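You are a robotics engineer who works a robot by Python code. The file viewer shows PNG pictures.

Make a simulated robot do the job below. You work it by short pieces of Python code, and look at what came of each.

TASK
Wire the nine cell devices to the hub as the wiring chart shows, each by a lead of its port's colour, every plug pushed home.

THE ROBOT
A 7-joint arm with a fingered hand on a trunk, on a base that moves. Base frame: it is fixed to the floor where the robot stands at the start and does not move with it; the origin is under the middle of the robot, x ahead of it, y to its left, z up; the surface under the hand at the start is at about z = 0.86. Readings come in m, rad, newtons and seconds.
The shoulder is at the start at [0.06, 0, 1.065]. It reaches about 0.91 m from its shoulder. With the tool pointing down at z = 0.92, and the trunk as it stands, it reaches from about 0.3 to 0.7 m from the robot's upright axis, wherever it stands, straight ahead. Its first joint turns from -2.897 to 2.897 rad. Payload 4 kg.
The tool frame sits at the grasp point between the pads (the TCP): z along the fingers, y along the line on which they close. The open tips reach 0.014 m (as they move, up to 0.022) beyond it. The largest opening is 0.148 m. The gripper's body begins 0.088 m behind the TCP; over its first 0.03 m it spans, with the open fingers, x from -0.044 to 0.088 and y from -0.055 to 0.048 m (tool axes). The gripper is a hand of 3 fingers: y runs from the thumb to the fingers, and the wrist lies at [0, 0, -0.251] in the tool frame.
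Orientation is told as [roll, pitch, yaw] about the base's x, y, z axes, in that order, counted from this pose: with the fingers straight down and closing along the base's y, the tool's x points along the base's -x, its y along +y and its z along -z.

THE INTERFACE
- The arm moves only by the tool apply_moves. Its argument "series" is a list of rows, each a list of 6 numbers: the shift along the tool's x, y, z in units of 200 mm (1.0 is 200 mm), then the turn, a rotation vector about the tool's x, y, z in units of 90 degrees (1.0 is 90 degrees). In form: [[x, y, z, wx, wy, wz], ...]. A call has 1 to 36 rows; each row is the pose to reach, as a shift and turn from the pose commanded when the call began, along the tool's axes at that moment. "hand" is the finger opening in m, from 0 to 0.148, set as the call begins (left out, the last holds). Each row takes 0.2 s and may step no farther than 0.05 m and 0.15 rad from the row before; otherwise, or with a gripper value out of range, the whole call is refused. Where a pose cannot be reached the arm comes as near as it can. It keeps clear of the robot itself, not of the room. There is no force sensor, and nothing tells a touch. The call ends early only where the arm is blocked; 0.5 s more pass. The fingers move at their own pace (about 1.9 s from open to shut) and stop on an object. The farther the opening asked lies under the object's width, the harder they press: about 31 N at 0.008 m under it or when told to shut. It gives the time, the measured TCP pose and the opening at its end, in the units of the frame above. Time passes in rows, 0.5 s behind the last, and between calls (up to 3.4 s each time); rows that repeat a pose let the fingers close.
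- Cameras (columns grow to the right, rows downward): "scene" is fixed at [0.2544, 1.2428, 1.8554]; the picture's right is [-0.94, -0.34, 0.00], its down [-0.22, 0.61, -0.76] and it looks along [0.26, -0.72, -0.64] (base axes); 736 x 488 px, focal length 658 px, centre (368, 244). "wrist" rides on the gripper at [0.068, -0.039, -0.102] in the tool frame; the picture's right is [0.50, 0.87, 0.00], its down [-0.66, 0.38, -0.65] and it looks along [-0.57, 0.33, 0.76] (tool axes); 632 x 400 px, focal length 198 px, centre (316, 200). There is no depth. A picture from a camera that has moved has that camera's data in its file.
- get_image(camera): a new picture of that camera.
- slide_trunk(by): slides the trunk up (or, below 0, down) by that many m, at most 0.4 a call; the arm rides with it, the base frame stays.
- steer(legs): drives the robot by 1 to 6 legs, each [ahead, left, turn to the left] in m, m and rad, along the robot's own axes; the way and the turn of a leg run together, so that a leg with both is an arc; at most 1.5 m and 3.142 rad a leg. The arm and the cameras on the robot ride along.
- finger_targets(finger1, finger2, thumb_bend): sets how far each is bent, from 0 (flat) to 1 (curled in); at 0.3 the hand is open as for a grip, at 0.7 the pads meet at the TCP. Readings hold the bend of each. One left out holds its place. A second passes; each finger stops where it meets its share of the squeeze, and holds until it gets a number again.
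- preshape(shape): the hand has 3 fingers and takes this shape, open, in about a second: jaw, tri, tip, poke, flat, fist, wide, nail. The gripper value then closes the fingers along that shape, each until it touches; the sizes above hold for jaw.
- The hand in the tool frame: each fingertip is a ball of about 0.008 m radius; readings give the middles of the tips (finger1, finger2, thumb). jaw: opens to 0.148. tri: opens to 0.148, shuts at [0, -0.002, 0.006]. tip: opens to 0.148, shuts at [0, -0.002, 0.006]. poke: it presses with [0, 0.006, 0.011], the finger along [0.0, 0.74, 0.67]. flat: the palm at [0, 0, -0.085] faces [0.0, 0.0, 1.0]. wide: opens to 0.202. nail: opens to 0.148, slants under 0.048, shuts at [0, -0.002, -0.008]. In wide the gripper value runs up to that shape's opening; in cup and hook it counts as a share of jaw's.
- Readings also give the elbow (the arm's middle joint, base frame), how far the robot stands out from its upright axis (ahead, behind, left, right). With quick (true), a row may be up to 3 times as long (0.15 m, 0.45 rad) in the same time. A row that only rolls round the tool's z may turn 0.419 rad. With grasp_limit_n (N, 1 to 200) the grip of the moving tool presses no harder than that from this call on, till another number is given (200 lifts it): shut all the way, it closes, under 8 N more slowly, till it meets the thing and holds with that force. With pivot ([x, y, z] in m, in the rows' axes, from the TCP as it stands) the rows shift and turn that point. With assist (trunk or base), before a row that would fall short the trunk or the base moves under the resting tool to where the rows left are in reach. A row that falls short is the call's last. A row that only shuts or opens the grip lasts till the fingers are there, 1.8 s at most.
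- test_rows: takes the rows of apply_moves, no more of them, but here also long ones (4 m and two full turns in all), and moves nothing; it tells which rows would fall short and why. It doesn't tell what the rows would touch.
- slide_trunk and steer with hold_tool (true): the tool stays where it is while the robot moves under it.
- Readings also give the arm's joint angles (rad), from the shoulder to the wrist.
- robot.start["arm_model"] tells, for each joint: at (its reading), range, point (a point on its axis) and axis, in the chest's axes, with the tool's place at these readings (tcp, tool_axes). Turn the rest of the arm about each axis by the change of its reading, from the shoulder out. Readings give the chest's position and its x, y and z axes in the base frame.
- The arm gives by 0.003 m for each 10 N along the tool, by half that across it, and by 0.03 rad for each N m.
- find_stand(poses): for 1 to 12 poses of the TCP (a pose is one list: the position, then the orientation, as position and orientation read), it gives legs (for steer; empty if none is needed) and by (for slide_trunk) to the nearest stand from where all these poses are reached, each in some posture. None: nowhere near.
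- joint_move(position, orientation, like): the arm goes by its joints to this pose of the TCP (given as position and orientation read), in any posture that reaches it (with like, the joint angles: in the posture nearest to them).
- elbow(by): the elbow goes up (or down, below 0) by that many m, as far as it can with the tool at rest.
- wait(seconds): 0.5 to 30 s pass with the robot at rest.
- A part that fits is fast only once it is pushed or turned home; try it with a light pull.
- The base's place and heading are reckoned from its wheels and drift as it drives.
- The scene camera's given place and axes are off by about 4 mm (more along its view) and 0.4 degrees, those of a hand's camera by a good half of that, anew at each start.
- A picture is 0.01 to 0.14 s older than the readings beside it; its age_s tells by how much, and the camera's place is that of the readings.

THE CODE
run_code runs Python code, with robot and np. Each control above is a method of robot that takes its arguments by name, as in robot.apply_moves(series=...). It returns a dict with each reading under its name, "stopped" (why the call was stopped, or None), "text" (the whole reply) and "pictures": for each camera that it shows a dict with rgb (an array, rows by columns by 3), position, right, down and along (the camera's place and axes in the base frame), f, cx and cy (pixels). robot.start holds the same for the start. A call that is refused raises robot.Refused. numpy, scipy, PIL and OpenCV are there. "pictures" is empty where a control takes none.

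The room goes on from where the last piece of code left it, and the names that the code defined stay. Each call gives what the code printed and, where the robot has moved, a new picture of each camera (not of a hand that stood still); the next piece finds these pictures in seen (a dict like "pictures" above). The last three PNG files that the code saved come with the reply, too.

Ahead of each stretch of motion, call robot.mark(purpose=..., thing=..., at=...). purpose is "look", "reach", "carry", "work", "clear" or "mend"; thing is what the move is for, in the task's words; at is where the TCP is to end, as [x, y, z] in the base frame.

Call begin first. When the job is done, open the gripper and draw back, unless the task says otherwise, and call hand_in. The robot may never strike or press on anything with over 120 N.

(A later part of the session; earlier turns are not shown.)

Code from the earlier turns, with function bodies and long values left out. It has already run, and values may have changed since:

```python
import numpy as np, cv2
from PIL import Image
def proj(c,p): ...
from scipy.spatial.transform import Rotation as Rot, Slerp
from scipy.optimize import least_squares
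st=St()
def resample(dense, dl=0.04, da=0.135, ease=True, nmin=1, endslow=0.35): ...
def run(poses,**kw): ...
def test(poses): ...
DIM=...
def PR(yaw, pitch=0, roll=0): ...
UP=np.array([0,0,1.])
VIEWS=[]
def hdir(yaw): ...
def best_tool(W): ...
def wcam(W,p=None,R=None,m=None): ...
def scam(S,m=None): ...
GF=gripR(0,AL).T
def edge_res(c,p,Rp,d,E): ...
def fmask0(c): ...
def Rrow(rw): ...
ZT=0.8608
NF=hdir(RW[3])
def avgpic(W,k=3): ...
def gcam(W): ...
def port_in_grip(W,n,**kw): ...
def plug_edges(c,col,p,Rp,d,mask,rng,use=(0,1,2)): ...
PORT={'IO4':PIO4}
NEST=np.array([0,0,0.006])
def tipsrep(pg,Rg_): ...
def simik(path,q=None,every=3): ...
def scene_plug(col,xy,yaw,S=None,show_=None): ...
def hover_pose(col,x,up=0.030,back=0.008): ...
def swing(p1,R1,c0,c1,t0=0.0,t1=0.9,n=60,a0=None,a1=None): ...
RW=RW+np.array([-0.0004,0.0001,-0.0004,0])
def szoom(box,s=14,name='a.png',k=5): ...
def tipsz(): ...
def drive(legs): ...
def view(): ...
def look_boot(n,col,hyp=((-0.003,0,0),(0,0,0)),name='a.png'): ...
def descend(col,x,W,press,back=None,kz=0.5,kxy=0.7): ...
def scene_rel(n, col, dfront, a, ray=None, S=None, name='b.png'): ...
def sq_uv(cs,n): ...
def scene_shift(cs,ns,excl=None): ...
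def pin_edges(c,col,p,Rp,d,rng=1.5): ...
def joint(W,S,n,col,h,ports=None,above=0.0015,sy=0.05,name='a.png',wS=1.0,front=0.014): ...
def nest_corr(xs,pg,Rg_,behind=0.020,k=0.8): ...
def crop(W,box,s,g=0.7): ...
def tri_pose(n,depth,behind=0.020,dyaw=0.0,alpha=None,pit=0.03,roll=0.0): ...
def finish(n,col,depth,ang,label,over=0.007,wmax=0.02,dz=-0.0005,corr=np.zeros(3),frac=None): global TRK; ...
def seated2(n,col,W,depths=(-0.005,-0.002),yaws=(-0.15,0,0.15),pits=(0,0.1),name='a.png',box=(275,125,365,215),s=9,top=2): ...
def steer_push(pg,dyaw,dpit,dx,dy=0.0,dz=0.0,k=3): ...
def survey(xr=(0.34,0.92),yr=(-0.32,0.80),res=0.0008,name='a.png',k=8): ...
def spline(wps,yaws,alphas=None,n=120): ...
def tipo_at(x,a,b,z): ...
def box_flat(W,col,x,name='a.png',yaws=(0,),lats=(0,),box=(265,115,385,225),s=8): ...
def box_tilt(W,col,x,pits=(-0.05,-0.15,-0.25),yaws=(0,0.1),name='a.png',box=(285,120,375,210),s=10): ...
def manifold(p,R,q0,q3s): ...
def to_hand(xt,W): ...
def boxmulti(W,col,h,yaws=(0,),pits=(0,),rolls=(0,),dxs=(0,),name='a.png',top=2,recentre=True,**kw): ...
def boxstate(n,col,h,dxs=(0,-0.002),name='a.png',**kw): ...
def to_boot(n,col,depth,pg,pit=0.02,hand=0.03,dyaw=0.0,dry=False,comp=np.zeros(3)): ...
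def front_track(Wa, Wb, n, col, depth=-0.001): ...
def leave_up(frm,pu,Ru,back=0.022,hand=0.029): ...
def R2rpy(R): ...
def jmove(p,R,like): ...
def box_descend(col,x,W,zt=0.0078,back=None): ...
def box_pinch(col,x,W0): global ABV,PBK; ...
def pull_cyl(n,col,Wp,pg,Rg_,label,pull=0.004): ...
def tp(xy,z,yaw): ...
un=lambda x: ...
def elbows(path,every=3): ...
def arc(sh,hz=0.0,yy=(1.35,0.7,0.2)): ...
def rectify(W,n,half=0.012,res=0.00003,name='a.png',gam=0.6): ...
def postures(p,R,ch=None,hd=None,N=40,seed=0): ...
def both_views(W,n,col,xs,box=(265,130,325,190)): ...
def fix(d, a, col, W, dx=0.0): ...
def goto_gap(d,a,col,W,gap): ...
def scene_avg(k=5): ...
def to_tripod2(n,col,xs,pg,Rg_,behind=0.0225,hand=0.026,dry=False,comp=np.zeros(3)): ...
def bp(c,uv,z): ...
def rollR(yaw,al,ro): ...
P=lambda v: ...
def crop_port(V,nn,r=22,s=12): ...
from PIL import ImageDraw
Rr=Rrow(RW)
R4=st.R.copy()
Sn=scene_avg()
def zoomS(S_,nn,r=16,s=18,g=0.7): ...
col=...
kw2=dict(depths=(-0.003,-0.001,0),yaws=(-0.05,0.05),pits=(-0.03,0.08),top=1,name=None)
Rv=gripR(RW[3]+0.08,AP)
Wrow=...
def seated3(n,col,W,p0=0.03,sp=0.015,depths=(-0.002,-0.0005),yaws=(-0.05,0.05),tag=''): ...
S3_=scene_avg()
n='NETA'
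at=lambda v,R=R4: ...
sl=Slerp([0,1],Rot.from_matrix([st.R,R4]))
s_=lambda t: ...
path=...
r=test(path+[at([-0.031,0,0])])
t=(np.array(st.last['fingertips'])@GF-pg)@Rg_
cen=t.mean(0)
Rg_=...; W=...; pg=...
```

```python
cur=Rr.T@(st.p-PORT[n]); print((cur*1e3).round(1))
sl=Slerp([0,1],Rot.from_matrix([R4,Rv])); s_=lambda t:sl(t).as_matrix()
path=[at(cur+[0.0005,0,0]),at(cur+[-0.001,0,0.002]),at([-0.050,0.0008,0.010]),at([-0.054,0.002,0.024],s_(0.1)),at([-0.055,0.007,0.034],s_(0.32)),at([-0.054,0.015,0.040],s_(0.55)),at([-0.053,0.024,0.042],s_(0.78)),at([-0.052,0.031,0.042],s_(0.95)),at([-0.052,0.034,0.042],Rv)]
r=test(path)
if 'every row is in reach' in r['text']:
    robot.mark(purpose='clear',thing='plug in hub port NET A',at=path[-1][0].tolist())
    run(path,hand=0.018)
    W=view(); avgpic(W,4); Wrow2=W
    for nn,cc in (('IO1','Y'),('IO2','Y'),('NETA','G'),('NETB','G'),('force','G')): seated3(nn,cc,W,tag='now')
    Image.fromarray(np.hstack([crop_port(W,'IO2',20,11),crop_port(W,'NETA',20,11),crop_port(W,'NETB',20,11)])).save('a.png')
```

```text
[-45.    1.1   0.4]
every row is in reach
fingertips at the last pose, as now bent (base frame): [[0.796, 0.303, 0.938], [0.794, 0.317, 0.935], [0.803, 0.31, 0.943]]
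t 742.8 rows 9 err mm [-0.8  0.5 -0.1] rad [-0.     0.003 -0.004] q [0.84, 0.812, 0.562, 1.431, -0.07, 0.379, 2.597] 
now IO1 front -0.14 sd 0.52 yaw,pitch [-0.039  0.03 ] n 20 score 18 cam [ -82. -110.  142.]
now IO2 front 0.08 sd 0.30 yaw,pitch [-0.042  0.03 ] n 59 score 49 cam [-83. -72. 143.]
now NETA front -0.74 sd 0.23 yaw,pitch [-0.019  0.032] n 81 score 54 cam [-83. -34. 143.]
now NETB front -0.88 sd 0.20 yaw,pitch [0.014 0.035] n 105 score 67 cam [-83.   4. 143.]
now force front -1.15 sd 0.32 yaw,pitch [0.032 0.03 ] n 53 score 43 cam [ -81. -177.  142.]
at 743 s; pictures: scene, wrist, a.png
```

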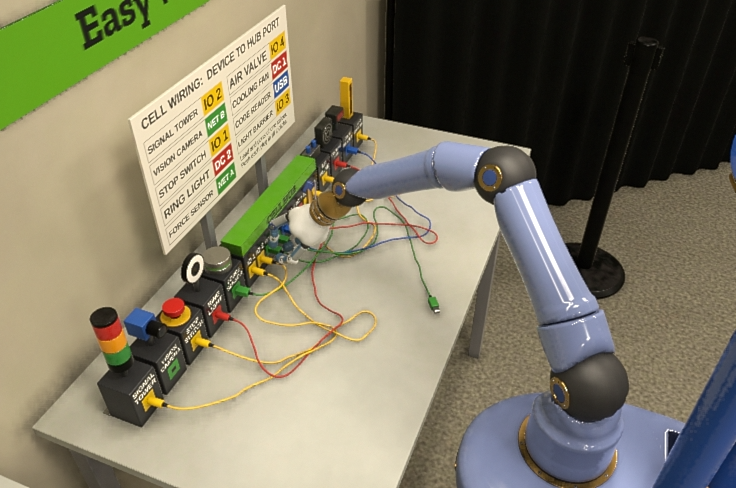

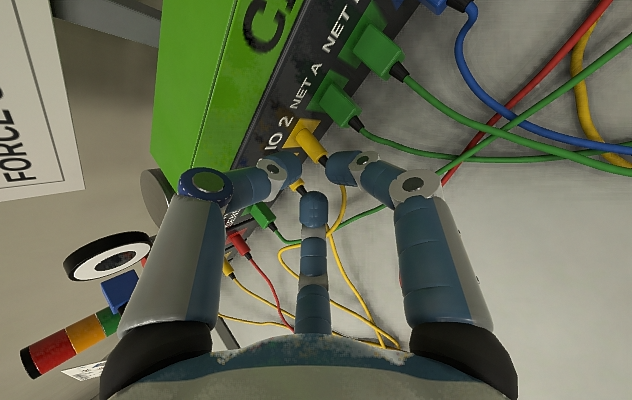

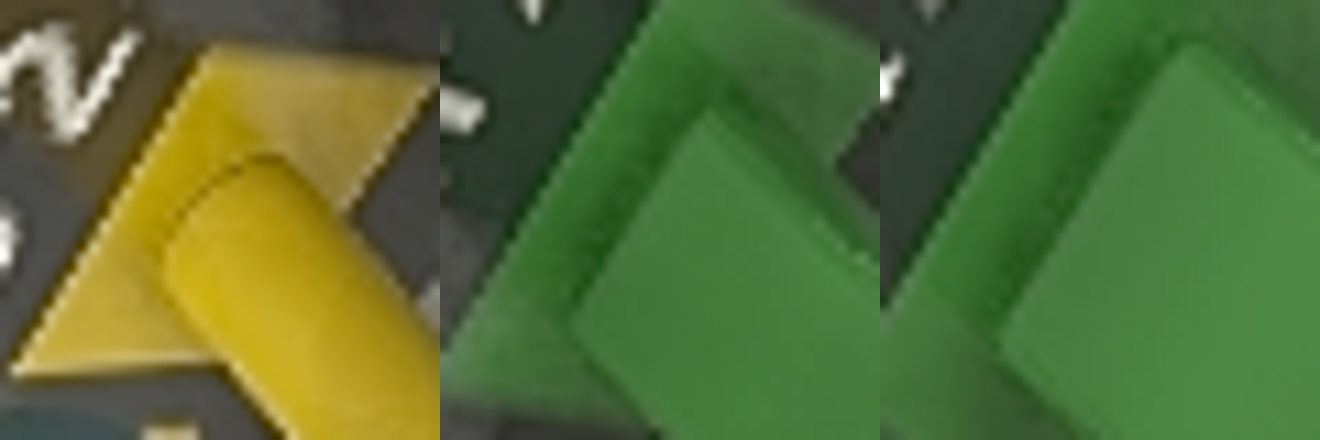

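```python
COL={'tower':'Y','vision':'G','stop':'Y','ring':'R','force':'G','IO1':'Y','IO2':'Y','NETA':'G','NETB':'G','USB':'B','DC1':'R','DC2':'R','IO3':'Y','IO4':'Y','valve':'Y','fan':'R','reader':'B','barrier':'Y'}
print(list(PORT))
def goodviews(nn,t0,maxd=0.25):
    out=[]
    for i,V in enumerate(VIEWS):
        if V['read']['t']<t0 or 'cmd' not in V: continue
        c=wcam(V); P_=np.array([PORT[nn],PORT[nn]-0.03*NF]); uv=proj(c,P_); dist=np.linalg.norm(np.array(c['position'])-PORT[nn])
        if dist<maxd and (uv[:,0]>40).all() and (uv[:,0]<590).all() and (uv[:,1]>22).all() and (uv[:,1]<330).all() and ((P_-c['position'])@np.array(c['along'])>0.03).all():
            out.append((i,round(V['read']['t']),tuple(uv[0].round().astype(int).tolist())))
    return out
for nn in ('stop','ring','IO1','DC1','DC2','IO3','IO4','valve','fan','reader','barrier'):
    g=goodviews(nn,400); print(nn,[(a,b) for a,b,c_ in g][-9:])
```

```text
['IO4', 'tower', 'vision', 'stop', 'ring', 'force', 'IO1', 'IO2', 'NETA', 'NETB', 'USB', 'DC1', 'DC2', 'IO3', 'valve', 'fan', 'reader', 'barrier']
stop [(312, 597), (313, 598), (314, 599), (315, 600), (316, 600), (317, 601), (318, 604), (319, 607), (320, 607)]
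ring [(312, 597), (313, 598), (314, 599), (315, 600), (316, 600), (317, 601), (318, 604), (319, 607), (320, 607)]
IO1 [(390, 730), (391, 731), (392, 732), (393, 735), (394, 737), (395, 738), (396, 739), (397, 740), (398, 743)]
DC1 [(378, 714), (379, 716), (380, 717), (381, 718), (382, 719), (389, 729), (390, 730), (391, 731), (392, 732)]
DC2 [(240, 452), (241, 453), (242, 454), (377, 713), (378, 714), (379, 716), (380, 717), (381, 718), (382, 719)]
IO3 [(234, 445), (235, 446), (236, 448), (237, 449), (238, 450), (239, 451), (240, 452), (241, 453), (242, 454)]
IO4 [(276, 530), (277, 532), (278, 533), (283, 538), (284, 539), (285, 540), (286, 541), (287, 542), (288, 543)]
valve [(283, 538), (284, 539), (285, 540), (286, 541), (287, 542), (288, 543), (289, 545), (290, 548), (291, 549)]
fan [(283, 538), (284, 539), (285, 540), (286, 541), (287, 542), (288, 543), (289, 545), (290, 548), (291, 549)]
reader [(283, 538), (284, 539), (285, 540), (286, 541), (287, 542), (288, 543), (289, 545), (290, 548), (291, 549)]
barrier [(259, 491), (260, 491), (261, 492), (262, 505), (263, 506), (264, 509), (265, 510), (266, 511), (267, 512)]
at 743 s; pictures: none, as the robot has not moved
```

```python
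tiles=[]
for nn,ii in (('stop',(311,319,340)),('ring',(320,297)),('IO1',(326,332,398)),('DC1',(367,377,382,392)),('DC2',(210,242,377,382)),('IO3',(210,227,242,377)),('IO4',(277,283,289)),('valve',(283,285,291)),('fan',(291,)),('reader',(283,285,291)),('barrier',(249,262,267))):
    for i in ii:
        try:
            V=VIEWS[i]; uv=proj(wcam(V),PORT[nn][None])[0]
            if not(20<uv[0]<610 and 12<uv[1]<380): continue
            seated3(nn,COL[nn],V,tag=i,p0=0.02,sp=0.02)
            I=Image.fromarray(crop_port(V,nn,20,6)); ImageDraw.Draw(I).text((4,4),'%s %d'%(nn,i),fill=(255,255,255)); tiles.append(np.array(I))
        except Exception as e: print(nn,i,'err',str(e)[:40])
while len(tiles)%6: tiles.append(np.zeros_like(tiles[0]))
Image.fromarray(np.vstack([np.hstack(tiles[k:k+6]) for k in range(0,len(tiles),6)])).save('a.png')
```

```text
311 stop no fit
319 stop front -0.59 sd 0.46 yaw,pitch [0.073 0.022] n 57 score 42 cam [-104. -138.   72.]
320 ring front 0.24 sd 0.47 yaw,pitch [-0.03   0.015] n 35 score 24 cam [-106.  -63.   72.]
326 IO1 front 0.21 sd 0.31 yaw,pitch [-0.045  0.019] n 35 score 26 cam [ -71. -104.  109.]
332 IO1 front -0.21 sd 0.48 yaw,pitch [-0.048  0.024] n 54 score 44 cam [-121. -104.   61.]
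398 IO1 front 0.11 sd 0.50 yaw,pitch [-0.03  0.02] n 21 score 17 cam [ -82. -110.  142.]
367 DC1 front 0.17 sd 0.25 yaw,pitch [0.008 0.023] n 82 score 48 cam [-89.  29. 133.]
377 DC1 front 0.25 sd 0.56 yaw,pitch [-0.007  0.01 ] n 50 score 44 cam [-142.  -29.   87.]
382 DC1 front -0.95 sd 0.60 yaw,pitch [0.005 0.039] n 58 score 47 cam [-130.  -27.   61.]
392 DC1 front 0.32 sd 0.49 yaw,pitch [0.027 0.037] n 77 score 57 cam [-130.   11.   63.]
210 DC2 front -0.41 sd 0.23 yaw,pitch [-0.015  0.028] n 90 score 65 cam [-72. -28. 114.]
242 DC2 front -1.10 sd 0.40 yaw,pitch [0.059 0.037] n 84 score 60 cam [-104.  -27.   76.]
377 DC2 front -0.58 sd 0.51 yaw,pitch [-0.049  0.025] n 66 score 53 cam [-142.    9.   87.]
382 DC2 front -0.17 sd 0.51 yaw,pitch [-0.056  0.029] n 73 score 64 cam [-130.   11.   61.]
210 IO3 front -0.76 sd 0.16 yaw,pitch [0.01  0.025] n 116 score 93 cam [-72.  10. 114.]
227 IO3 front -0.72 sd 0.15 yaw,pitch [0.01  0.028] n 117 score 94 cam [-68.  10. 108.]
242 IO3 front -0.56 sd 0.31 yaw,pitch [0.016 0.048] n 107 score 73 cam [-104.   11.   76.]
277 IO4 no fit
IO4 283 err matmul: Input operand 1 has a mismatch i
289 IO4 front -0.18 sd 0.52 yaw,pitch [0.036 0.024] n 52 score 38 cam [-111. -207.   66.]
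283 valve front -0.63 sd 0.43 yaw,pitch [-0.047  0.019] n 17 score 15 cam [ -86. -138.   97.]
285 valve front -0.66 sd 0.37 yaw,pitch [-0.049  0.02 ] n 29 score 22 cam [ -75. -138.  100.]
291 valve front -0.68 sd 0.41 yaw,pitch [-0.059  0.016] n 55 score 41 cam [-102. -145.   71.]
291 fan front 0.42 sd 0.47 yaw,pitch [-0.009  0.019] n 32 score 20 cam [-102.  -70.   71.]
283 reader front -0.71 sd 0.21 yaw,pitch [-0.021  0.015] n 131 score 86 cam [-86.  12.  98.]
285 reader front -0.78 sd 0.17 yaw,pitch [-0.018  0.013] n 138 score 85 cam [-75.  11. 100.]
291 reader front -1.10 sd 0.25 yaw,pitch [-0.019  0.021] n 122 score 93 cam [-102.    5.   71.]
262 barrier front -0.15 sd 0.54 yaw,pitch [-0.041  0.028] n 64 score 48 cam [-144.   10.   84.]
267 barrier front 0.27 sd 0.57 yaw,pitch [-0.026  0.029] n 68 score 47 cam [-137.   10.   68.]
at 743 s; pictures: a.png
```

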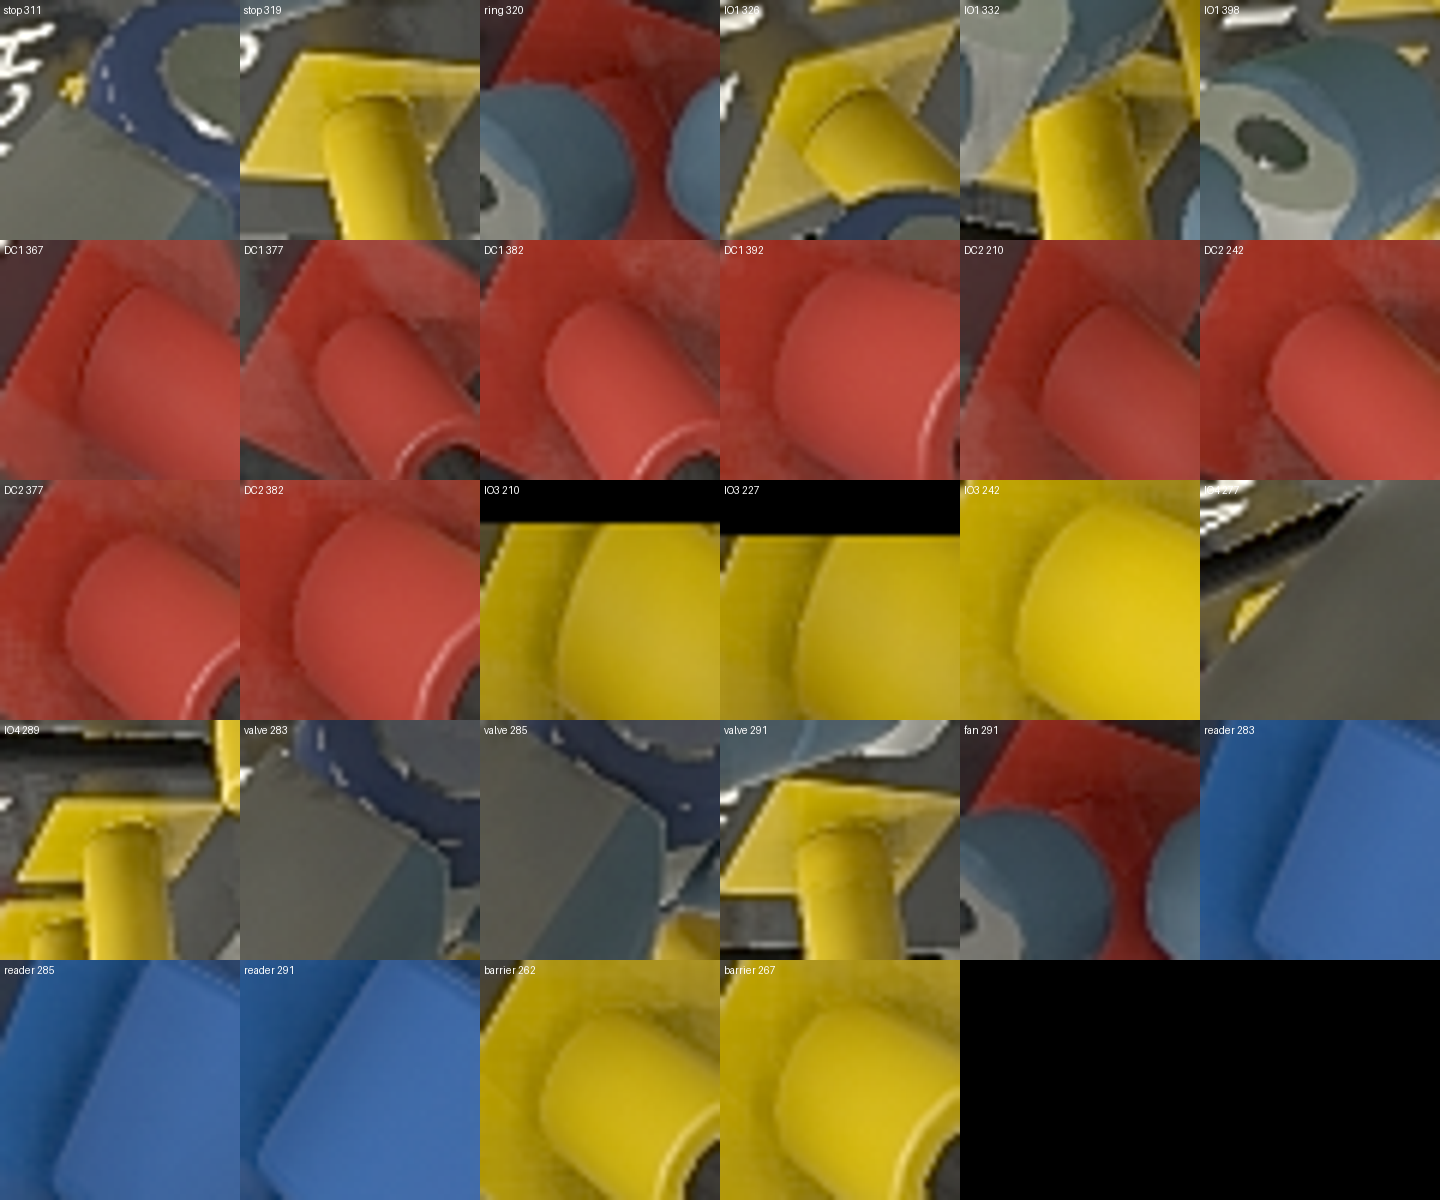

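```python
for i,V in enumerate(VIEWS[:155]):
    r=V['read']; p=np.array(r['position'])
    if 'cmd' in V:
        nn=min(PORT,key=lambda k:np.linalg.norm(PORT[k]-p))
        if nn in('IO3','DC2','IO4','valve','barrier') and np.linalg.norm(PORT[nn]-p)<0.07: print(i,round(r['t']),nn,r['bend'][2],(Rrow(RW).T@(V['cmd'][0]-PORT[nn])*1e3).round(0).tolist(),end=' | ')
```

```text
4 16 IO4 1.0 [-61.0, -6.0, 11.0] | 5 17 IO4 1.0 [-40.0, -4.0, 11.0] | 6 18 IO4 1.0 [-33.0, -4.0, 11.0] | 7 20 IO4 1.0 [-28.0, -4.0, 11.0] | 8 22 IO4 1.0 [-40.0, -4.0, 8.0] | 9 25 IO4 1.0 [-58.0, -4.0, -12.0] | 10 27 IO4 1.0 [-59.0, -0.0, -23.0] | 11 28 IO4 1.0 [-56.0, -4.0, 7.0] | 12 29 IO4 1.0 [-41.0, -6.0, 8.0] | 13 30 IO4 1.0 [-37.0, -4.0, 9.0] | 14 30 IO4 1.0 [-37.0, -4.0, 9.0] | 15 31 IO4 1.0 [-34.0, -4.0, 9.0] | 16 32 IO4 1.0 [-31.0, -4.0, 9.0] | 17 33 IO4 1.0 [-27.0, -5.0, 9.0] | 18 34 IO4 1.0 [-22.0, -5.0, 9.0] | 19 34 IO4 1.0 [-22.0, -5.0, 9.0] | 20 34 IO4 1.0 [-27.0, -5.0, 8.0] | 21 36 IO4 1.0 [-28.0, -5.0, 8.0] | 22 37 IO4 0.99 [-44.0, -5.0, 1.0] | 23 38 IO4 1.0 [-44.0, -5.0, 1.0] | 24 40 IO4 1.0 [-39.0, -5.0, 1.0] | 25 42 IO4 1.0 [-44.0, -5.0, 1.0] | 26 43 IO4 1.0 [-44.0, -4.0, 3.0] | 27 44 IO4 1.0 [-38.0, -4.0, 8.0] | 28 46 IO4 1.0 [-34.0, -5.0, 3.0] | 29 50 IO4 1.0 [-53.0, -4.0, 9.0] | 30 51 IO4 1.0 [-44.0, -4.0, 8.0] | 31 54 IO4 0.65 [-54.0, -5.0, 0.0] | 32 55 IO4 0.7 [-55.0, -5.0, -0.0] | 33 56 IO4 0.7 [-49.0, -5.0, 3.0] | 34 58 IO4 0.64 [-33.0, -5.0, 2.0] | 35 59 IO4 0.68 [-33.0, -5.0, 2.0] | 36 60 IO4 0.68 [-37.0, -5.0, 2.0] | 39 74 valve 1.0 [-52.0, -4.0, 9.0] | 40 75 valve 1.0 [-42.0, -6.0, 9.0] | 41 76 valve 1.0 [-35.0, -5.0, 9.0] | 42 78 valve 1.0 [-29.0, -5.0, 11.0] | 43 78 valve 1.0 [-29.0, -5.0, 11.0] | 44 79 valve 0.99 [-29.0, -5.0, 11.0] | 45 81 valve 0.63 [-40.0, -5.0, -4.0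] | 46 81 valve 0.63 [-40.0, -5.0, -4.0] | 47 82 valve 0.67 [-40.0, -4.0, -3.0] | 48 84 valve 0.67 [-27.0, -4.0, 3.0] | 49 85 valve 0.67 [-24.0, -4.0, 1.0] | 50 85 valve 0.67 [-32.0, -4.0, 3.0] | 53 100 barrier 1.0 [-53.0, -4.0, 8.0] | 54 101 barrier 1.0 [-41.0, -4.0, 8.0] | 55 102 barrier 1.0 [-35.0, -5.0, 8.0] | 56 103 barrier 1.0 [-33.0, -5.0, 8.0] | 57 104 barrier 1.0 [-33.0, -5.0, 8.0] | 58 106 barrier 0.62 [-39.0, -4.0, 0.0] | 59 108 barrier 0.67 [-39.0, -4.0, 0.0] | 60 109 barrier 0.67 [-25.0, -4.0, -1.0] | 61 110 barrier 0.67 [-33.0, -4.0, 0.0] | 71 135 IO3 1.0 [-51.0, -4.0, 7.0] | 72 136 IO3 1.0 [-38.0, -5.0, 8.0] | 73 137 IO3 1.0 [-32.0, -6.0, 8.0] | 74 138 IO3 1.0 [-30.0, -6.0, 8.0] | 75 139 IO3 1.0 [-30.0, -6.0, 8.0] | 76 141 IO3 0.63 [-37.0, -5.0, -0.0] | 77 143 IO3 0.68 [-37.0, -5.0, -0.0] | 78 144 IO3 0.68 [-26.0, -5.0, 1.0] | 79 144 IO3 0.68 [-22.0, -5.0, -0.0] | 80 145 IO3 0.68 [-30.0, -5.0, 2.0] | 114 232 DC2 1.0 [-45.0, -4.0, 9.0] | 123 248 DC2 1.0 [-46.0, -5.0, 6.0] | 124 250 DC2 1.0 [-38.0, -6.0, 6.0] | 125 251 DC2 1.0 [-30.0, -5.0, 6.0] | 126 252 DC2 1.0 [-26.0, -5.0, 6.0] | 127 253 DC2 1.0 [-24.0, -5.0, 6.0] | 128 255 DC2 1.0 [-24.0, -5.0, 6.0] | 129 258 DC2 0.63 [-36.0, -6.0, -2.0] | 130 259 DC2 0.68 [-35.0, -5.0, -4.0] | 131 261 DC2 0.68 [-23.0, -5.0, -5.0] | 132 262 DC2 0.63 [-33.0, -2.0, -1.0] | 133 264 DC2 0.67 [-36.0, -3.0, -2.0] | 134 265 DC2 0.67 [-23.0, -3.0, -1.0] | 135 265 DC2 0.67 [-23.0, -3.0, -1.0] | 136 266 DC2 0.67 [-20.0, -8.0, -1.0] | 137 266 DC2 0.67 [-31.0, -6.0, 0.0] |
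at 743 s; pictures: none, as the robot has not moved
```

```python
tiles=[]
for nn,ii in (('IO4',(71,72,76,80,114,123,129,137)),('IO3',(114,123,124,126,129,137,210,227,220)),('valve',(71,76))):
    for i in ii:
        try:
            V=VIEWS[i]; uv=proj(wcam(V),PORT[nn][None])[0]
            if not(20<uv[0]<610 and 5<uv[1]<380): continue
            seated3(nn,COL[nn],V,tag=i,p0=0.02,sp=0.02)
            I=Image.fromarray(crop_port(V,nn,24,5)); ImageDraw.Draw(I).text((4,4),'%s %d'%(nn,i),fill=(255,255,255)); tiles.append(np.array(I))
        except Exception as e: print(nn,i,'err',str(e)[:40])
while len(tiles)%6: tiles.append(np.zeros_like(tiles[0]))
Image.fromarray(np.vstack([np.hstack(tiles[k:k+6]) for k in range(0,len(tiles),6)])).save('a.png')
```

```text
71 IO4 front -0.61 sd 0.20 yaw,pitch [0.004 0.026] n 93 score 76 cam [-67. -25. 112.]
72 IO4 front -0.68 sd 0.17 yaw,pitch [0.007 0.027] n 99 score 78 cam [-55. -28. 112.]
76 IO4 front -0.89 sd 0.48 yaw,pitch [0.027 0.04 ] n 70 score 55 cam [-114.  -28.   66.]
80 IO4 front -0.66 sd 0.38 yaw,pitch [0.038 0.034] n 77 score 57 cam [-101.  -29.   74.]
114 IO4 front -0.69 sd 0.16 yaw,pitch [0.044 0.026] n 118 score 90 cam [-70.  11. 112.]
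123 IO4 front -0.73 sd 0.14 yaw,pitch [0.041 0.024] n 127 score 96 cam [-61.  11. 112.]
129 IO4 front -0.20 sd 0.42 yaw,pitch [0.054 0.035] n 88 score 59 cam [-118.    9.   68.]
137 IO4 front -0.28 sd 0.39 yaw,pitch [0.052 0.039] n 91 score 53 cam [-114.   27.   72.]
114 IO3 front -0.12 sd 0.21 yaw,pitch [-0.005  0.02 ] n 94 score 74 cam [-70. -27. 112.]
123 IO3 front -0.17 sd 0.18 yaw,pitch [-0.005  0.022] n 98 score 78 cam [-61. -27. 112.]
124 IO3 front -0.11 sd 0.18 yaw,pitch [-0.005  0.022] n 98 score 77 cam [-62. -28. 109.]
126 IO3 front -0.12 sd 0.16 yaw,pitch [-0.     0.025] n 98 score 79 cam [-54. -28. 109.]
129 IO3 front -1.73 sd 0.50 yaw,pitch [0.027 0.045] n 74 score 56 cam [-118.  -28.   68.]
137 IO3 front -1.00 sd 0.45 yaw,pitch [-0.001  0.04 ] n 73 score 58 cam [-114.  -11.   72.]
210 IO3 front -0.76 sd 0.16 yaw,pitch [0.01  0.025] n 116 score 93 cam [-72.  10. 114.]
227 IO3 front -0.72 sd 0.15 yaw,pitch [0.01  0.028] n 117 score 94 cam [-68.  10. 108.]
220 IO3 front -1.02 sd 0.26 yaw,pitch [0.01  0.025] n 90 score 73 cam [-101.   12.  134.]
at 743 s; pictures: a.png
```

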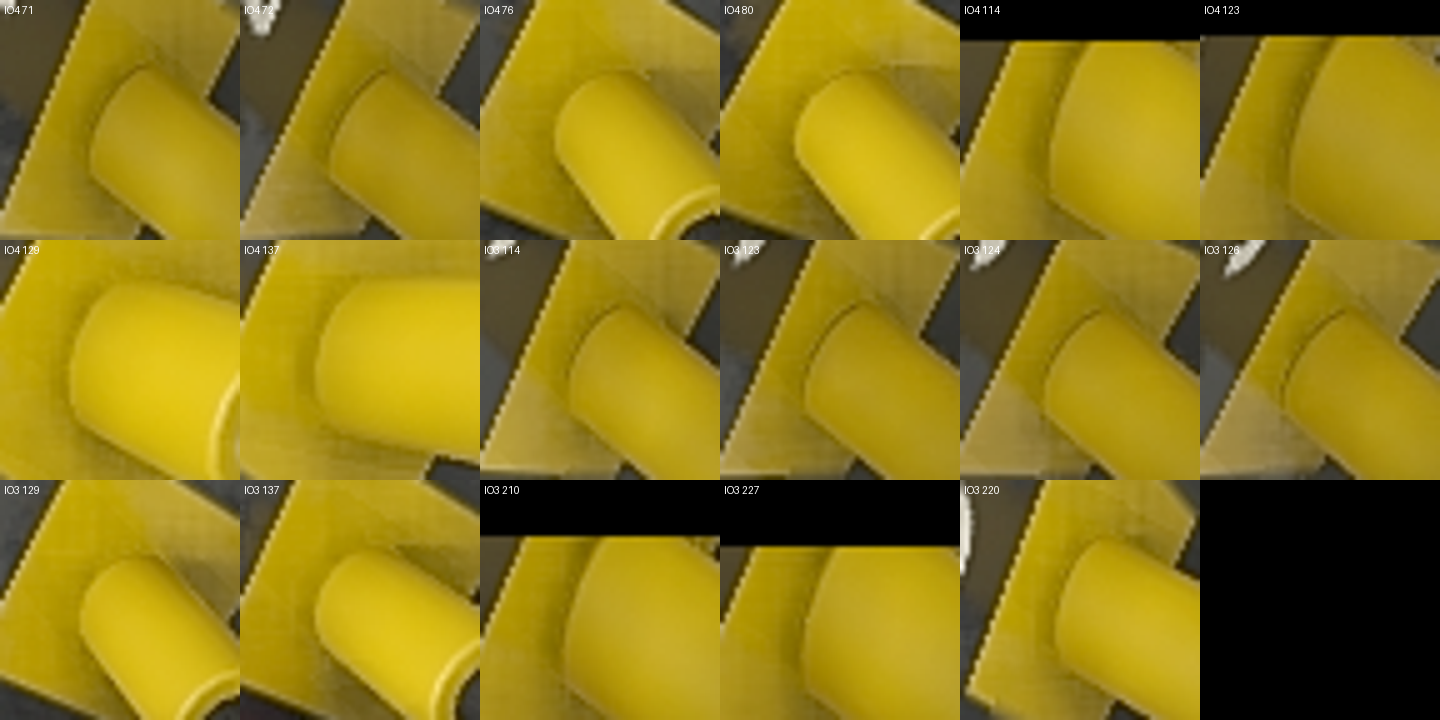

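```python
col='G'; n='vision'
S=scene_avg(); x=scene_plug('G',[0.450,0.290],2.12,S=S,show_='b.png')+np.array([0.004,0.003,0])
p1,R1=hover_pose(col,x,up=0.028,back=0.012)
path=resample(swing(p1,R1,-0.08*NF+0.04*UP,0.06*UP+0.04*np.array([1,0.3,0]),0.0,0.95))
print(len(path)); r=test(path); simik(path,every=3)
if 'every row is in reach' in r['text']:
    robot.mark(purpose='reach',thing='green lead plug for the vision camera port',at=p1.tolist())
    run(path,hand=0.029); st.last=robot.finger_targets(thumb_bend=1.0); tipsz()
    W=view(); x=box_flat(W,col,x,name='a.png',yaws=(-0.08,0,0.08),lats=(-0.002,0,0.002),box=(260,95,400,235),s=6)
```

```text
scene plug [0.4494 0.2929 2.0451] 0.184
17
every row is in reach
fingertips at the last pose, as now bent (base frame): [[0.482, 0.273, 0.898], [0.455, 0.26, 0.898], [0.459, 0.284, 0.915]]
0 [ 0.93  0.81  0.65  1.46 -0.07  0.41  2.49] 0.0
3 [ 1.24  0.89  0.94  1.48 -0.08  0.71  2.03] 0.0
6 [ 1.35  0.99  1.04  1.37 -0.13  1.07  1.68] 0.0
9 [ 1.36  1.07  1.07  1.24 -0.21  1.41  1.37] 0.0
12 [ 1.34  1.13  1.08  1.17 -0.34  1.68  1.06] 0.0
15 [ 1.34  1.16  1.07  1.22 -0.51  1.8   0.77] 0.0
16 [ 1.36  1.17  1.06  1.24 -0.52  1.78  0.75] 0.0
t 746.5 rows 17 err mm [-0.5 -1.8 -1.2] rad [ 0.005 -0.004 -0.002] q [1.358, 1.162, 1.045, 1.237, -0.506, 1.778, 0.74] 
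tips [[-5.5, -20.3, -12.5], [-4.9, 18.9, -11.2]] above table [33.5 34.6] [0.62, 0.62, 1.0]
flat [0.4526 0.2949 2.1424] score 46.6 n 73 rms 0.39
at 748 s; pictures: scene, wrist, b.png, a.png
```

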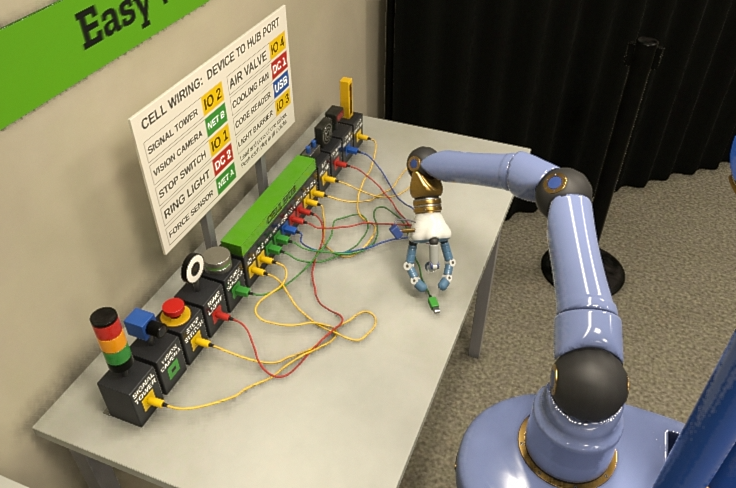

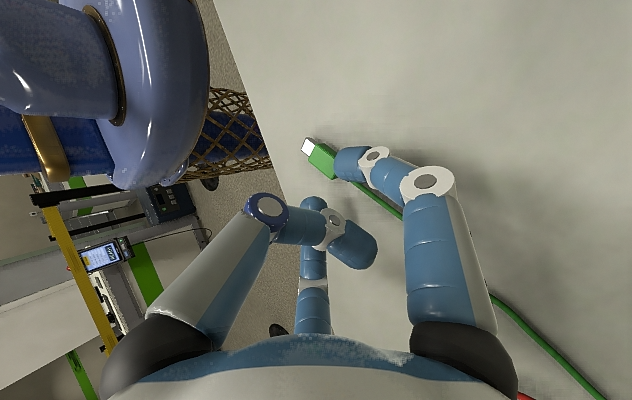

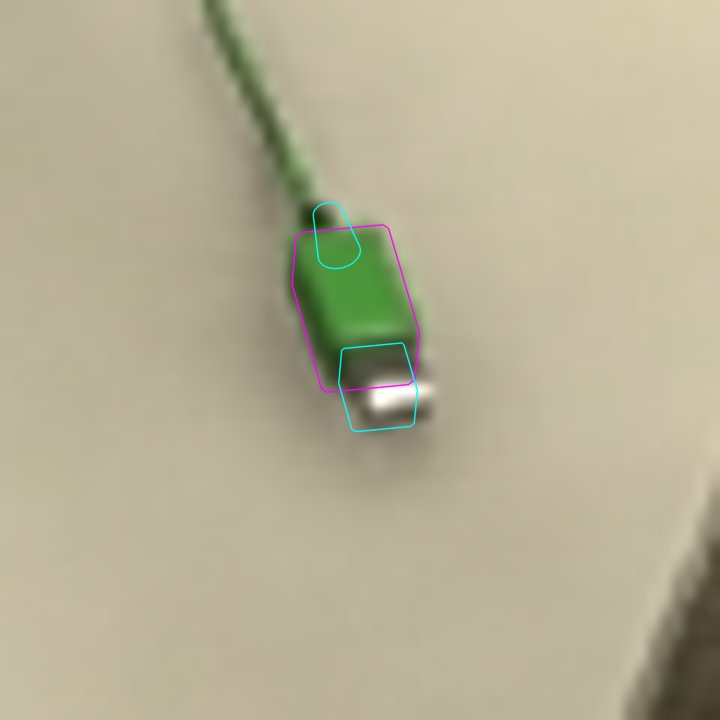

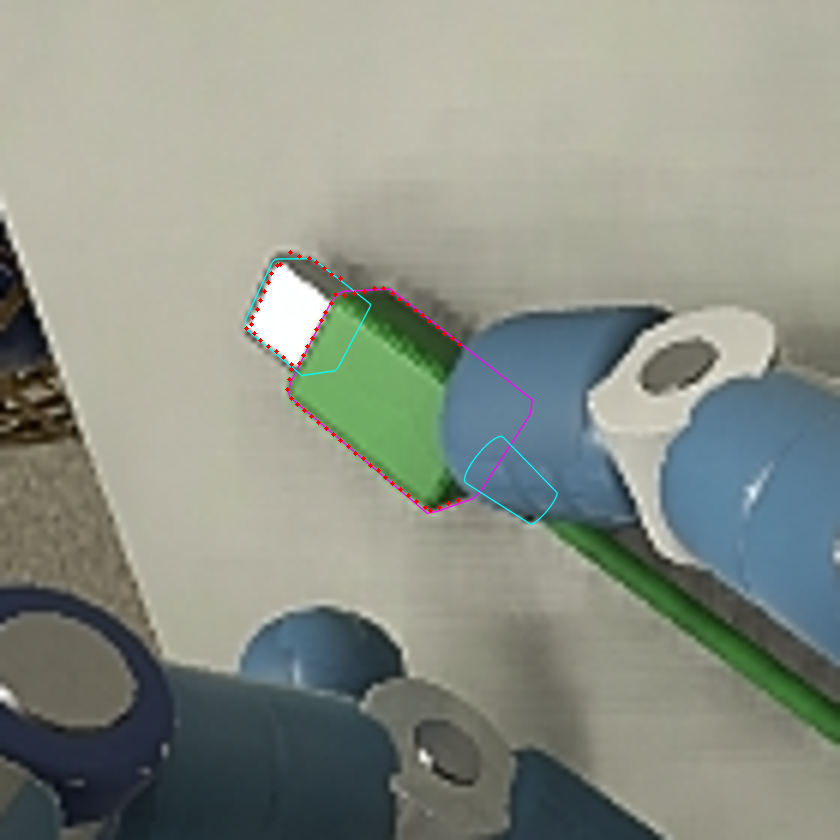

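```python
S=survey(xr=(0.38,0.92),yr=(-0.15,0.75),res=0.00065,name='b.png')
robot.mark(purpose='reach',thing='green lead plug for the vision camera port',at=[0.462,0.280,ZT+0.02])
W,x,q=box_descend(col,x,W,zt=0.008)
if abs(q[:,1].mean())<0.002 and -0.0245<q[:,0].mean()<-0.020 and q[:,2].max()<0.0102:
    h=box_pinch(col,x,W)
```

```text
t 749.2 rows 5 err mm [ 0.1 -0.6 -0.3] rad [ 0.005 -0.    -0.002] q [1.346, 1.197, 1.047, 1.297, -0.571, 1.744, 0.705] 
tips [[-5.5, -20.3, -12.5], [-4.9, 18.9, -11.2]] above table [7.5 8.7] [0.62, 0.62, 1.0]
flat [0.4527 0.295  2.1475] score 63.8 n 109 rms 0.42
tips in plug frame [[-22.6, -20.9, 7.6], [-21.8, 18.3, 8.8]] hand z 20.2 cmd 20.5
tips [[-0.6, -14.4, -3.0], [-0.7, 12.7, -3.3]] above table [17.3 16.9] [0.69, 0.69, 1.0]
in hand 105.9 164 [21.4  1.3 -8.3] [0.009 0.026 0.026] sd [0.4 0.6 1. ] [0.009 0.014 0.017] pinch [-21.9  -1.8   5.8]
in hand 103.4 162 [21.3  1.2 -8.2] [0.007 0.03  0.029] sd [0.4 0.6 1. ] [0.009 0.015 0.018] pinch [-21.8  -1.7   5.7]
at 750 s; pictures: scene, wrist, b.png, a.png
```

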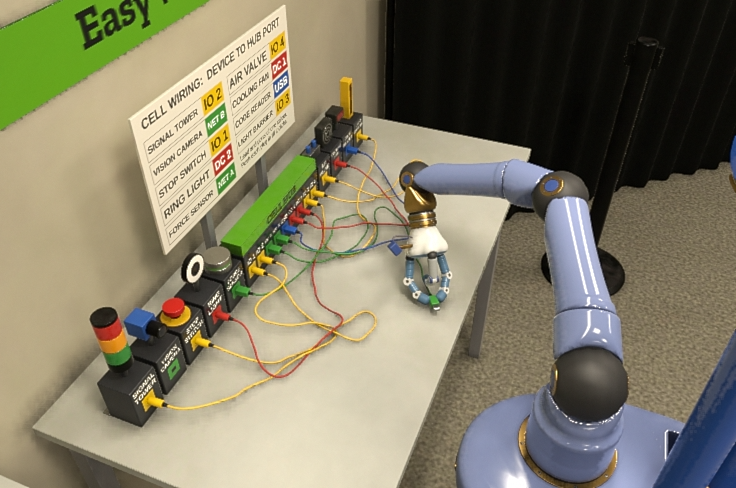

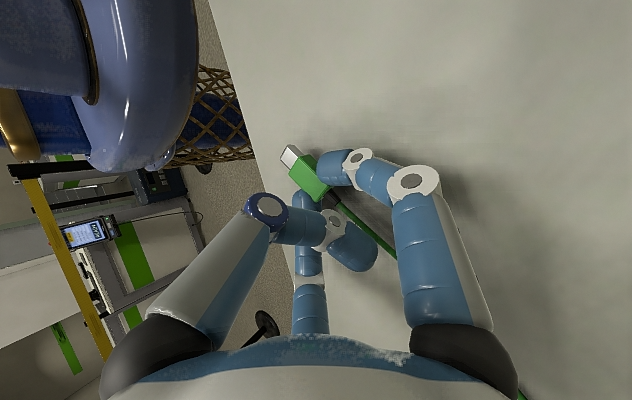

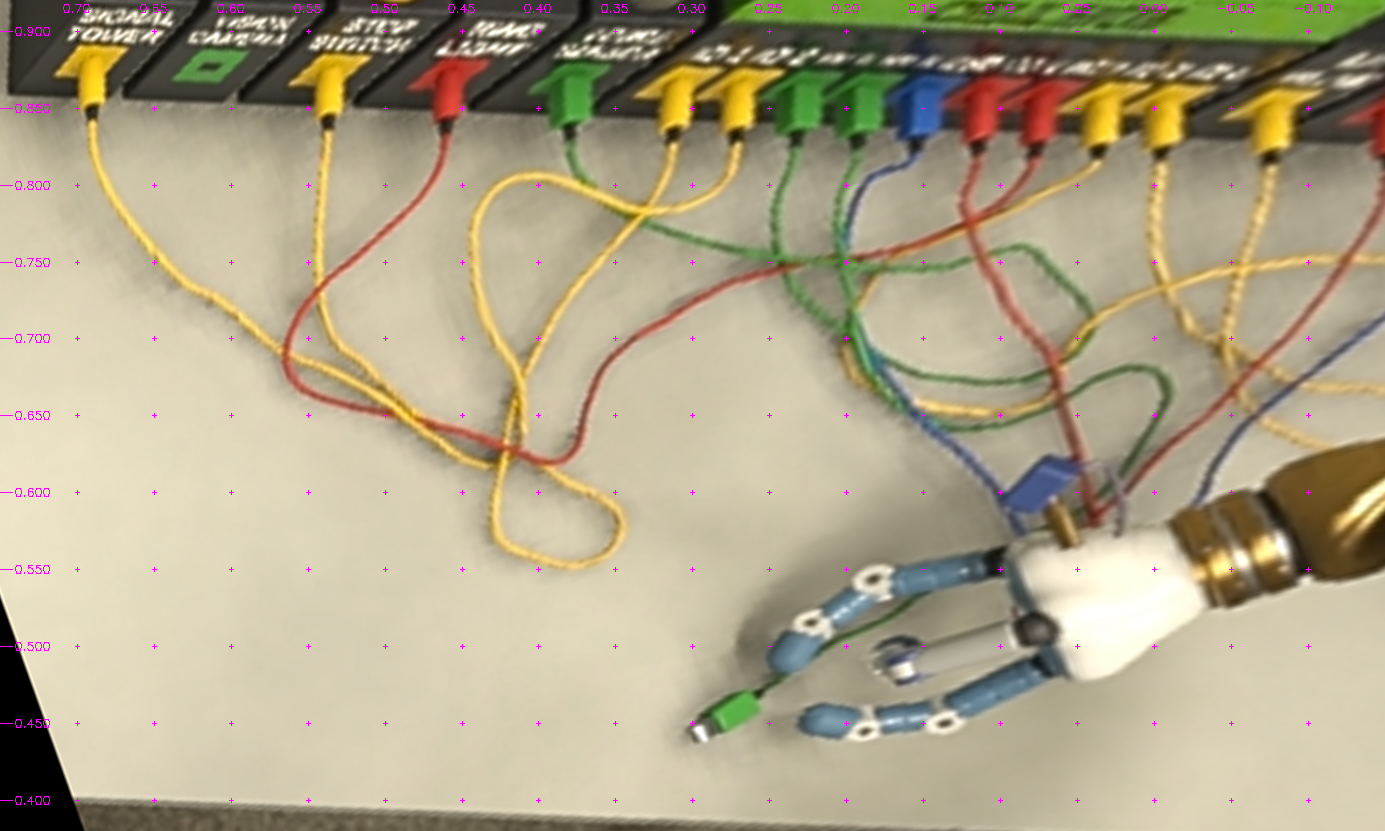

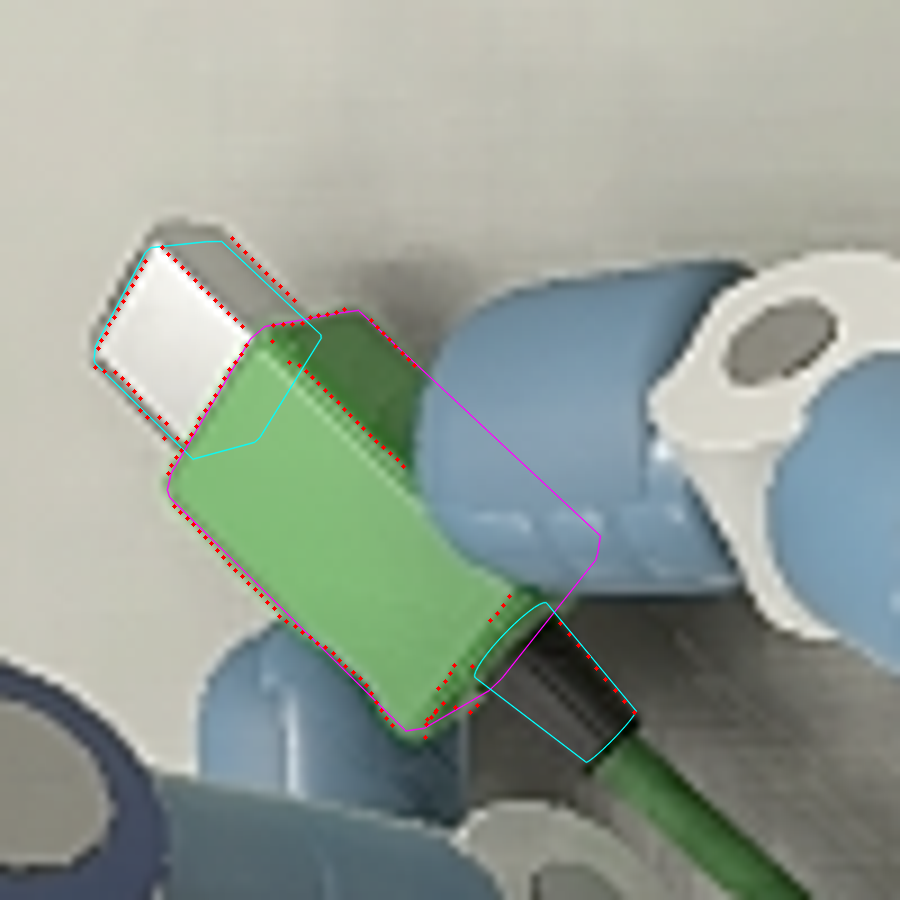

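```python
W=view(); avgpic(W,3)
h0=np.array([0.0195,-0.0008,-0.005,0.0,0.02,0.02])
h,E=boxmulti(W,col,h0,(0,),(-0.05,0.05),dxs=(0,0.0015),top=4)
tipsz(); _=szoom((410,280,460,325),s=18,name='b.png')
```

```text
in hand 116.4 163 [21.9  1.8 -9.2] [0.001 0.043 0.029] sd [0.4 0.6 1. ] [0.008 0.013 0.017] pinch [-22.3  -2.4   7.1]
in hand 105.5 165 [21.4  1.3 -8.3] [0.01  0.026 0.027] sd [0.4 0.6 1. ] [0.009 0.014 0.018] pinch [-21.9  -1.8   5.8]
in hand 105.5 165 [21.4  1.3 -8.3] [0.01  0.027 0.027] sd [0.4 0.6 1. ] [0.009 0.014 0.018] pinch [-21.9  -1.8   5.8]
in hand 102.9 165 [21.3  1.2 -8.2] [0.006 0.031 0.026] sd [0.4 0.6 1. ] [0.009 0.015 0.017] pinch [-21.8  -1.7   5.7]
tips [[-0.6, -14.4, -3.0], [-0.7, 12.7, -3.3]] above table [17.3 16.9] [0.69, 0.69, 1.0]
at 750 s; pictures: a.png, b.png
```

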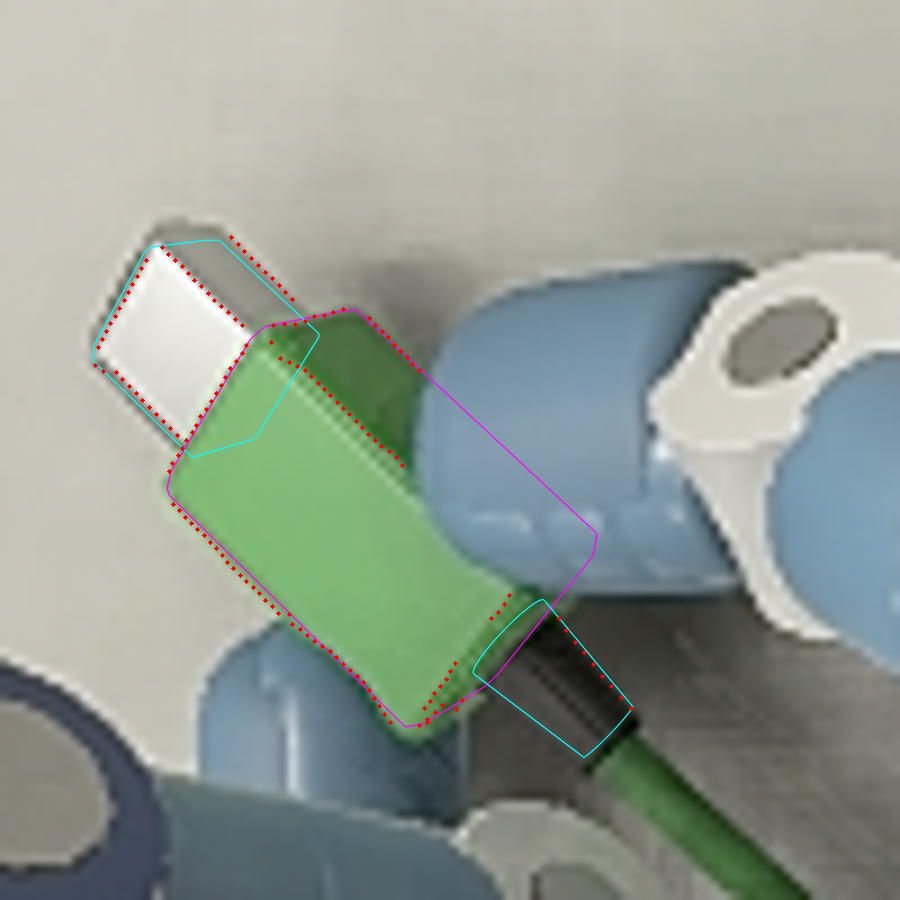

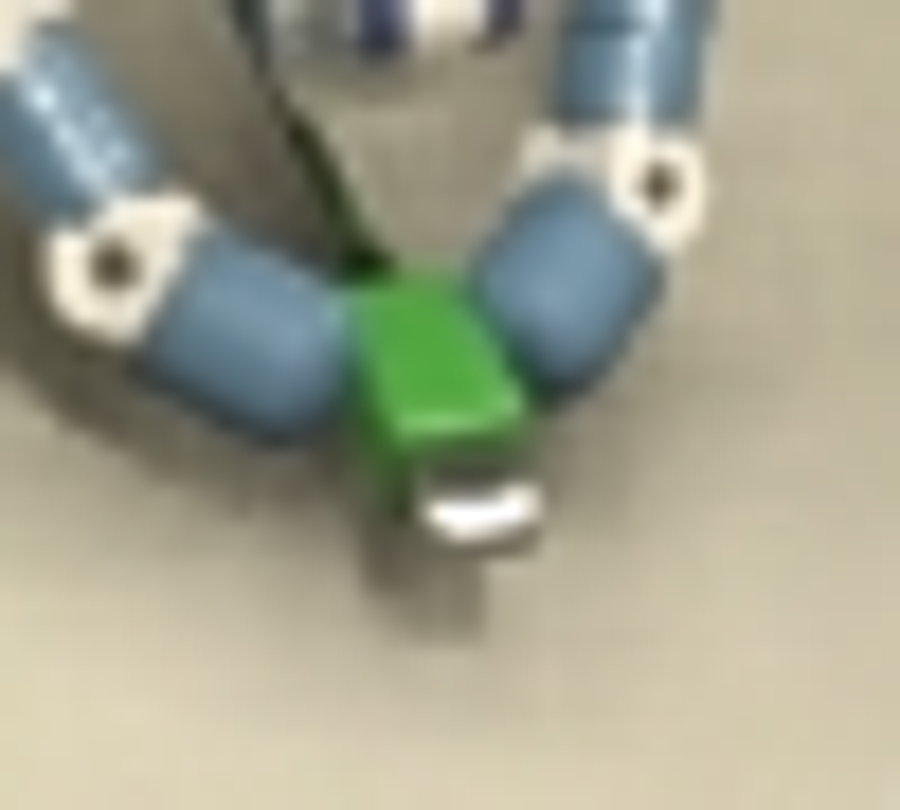

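```python
Sb=scene_avg(); box=(420,288,450,318)
A=[np.array(Image.fromarray(S_['rgb']).crop(box).resize((600,600),Image.BICUBIC)) for S_ in (S,Sb)]
Image.fromarray(np.hstack(A)).save('b.png')
def hl(S_):
    a=S_['rgb'][298:308,428:443].astype(float); w=np.clip(a[...,0]-a[...,0].min()-0,0,None)*((a[...,1]-a[...,0])>35); 
    g=np.clip((a[...,1]-a[...,0])-25,0,None); return g
def cen(S_):
    a=S_['rgb'][290:312,424:446].astype(float); g=np.clip((a[...,1]-0.5*(a[...,0]+a[...,2]))-45,0,25); Y,X=np.mgrid[290:312,424:446]
    w=np.clip(a.min(2)-215,0,None)*(Y>303)
    return np.array([(g*X).sum(),(g*Y).sum()])/g.sum(),np.array([(w*X).sum(),(w*Y).sum()])/w.sum()
c0,c1=cen(S),cen(Sb); print(c0,c1)
cs=scam(S); pb_,Rb_=best_tool(W); G=Rb_@GF
P0=np.r_[x[:2],ZT+0.0138]-0.0137*hdir(x[2]); u0=proj(cs,P0[None])[0]
cw=gcam(W); ray=h[:3]-np.array(cw['position']); ray/=np.linalg.norm(ray)
for t in (0,-0.0015,-0.003,-0.0045):
    hh_=h[:3]+t*ray; P1=pb_+G@(hh_+PR(*h[3:])@np.array([-0.0137,0,0.0069])); print(t,(hh_*1e3).round(1),'top-face centre shift px',(proj(cs,P1[None])[0]-u0).round(2),'z',round((P1[2]-ZT)*1e3,1))
print('seen',(c1[0]-c0[0]).round(2),(c1[1]-c0[1]).round(2))
```

```text
(array([432.95372826, 301.27821986]), array([436.59695817, 310.24334601])) (array([433.46052174, 299.75443478]), array([436.1978022, 308.       ]))
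0 [21.9  1.8 -9.2] top-face centre shift px [1.22 0.08] z 17.8
-0.0015 [21.4  1.  -8. ] top-face centre shift px [ 0.83 -0.47] z 18.9
-0.003 [20.8  0.3 -6.8] top-face centre shift px [ 0.45 -1.02] z 20.1
-0.0045 [20.2 -0.4 -5.6] top-face centre shift px [ 0.07 -1.56] z 21.3
seen [ 0.51 -1.52] [-0.4  -2.24]
at 750 s; pictures: b.png
```

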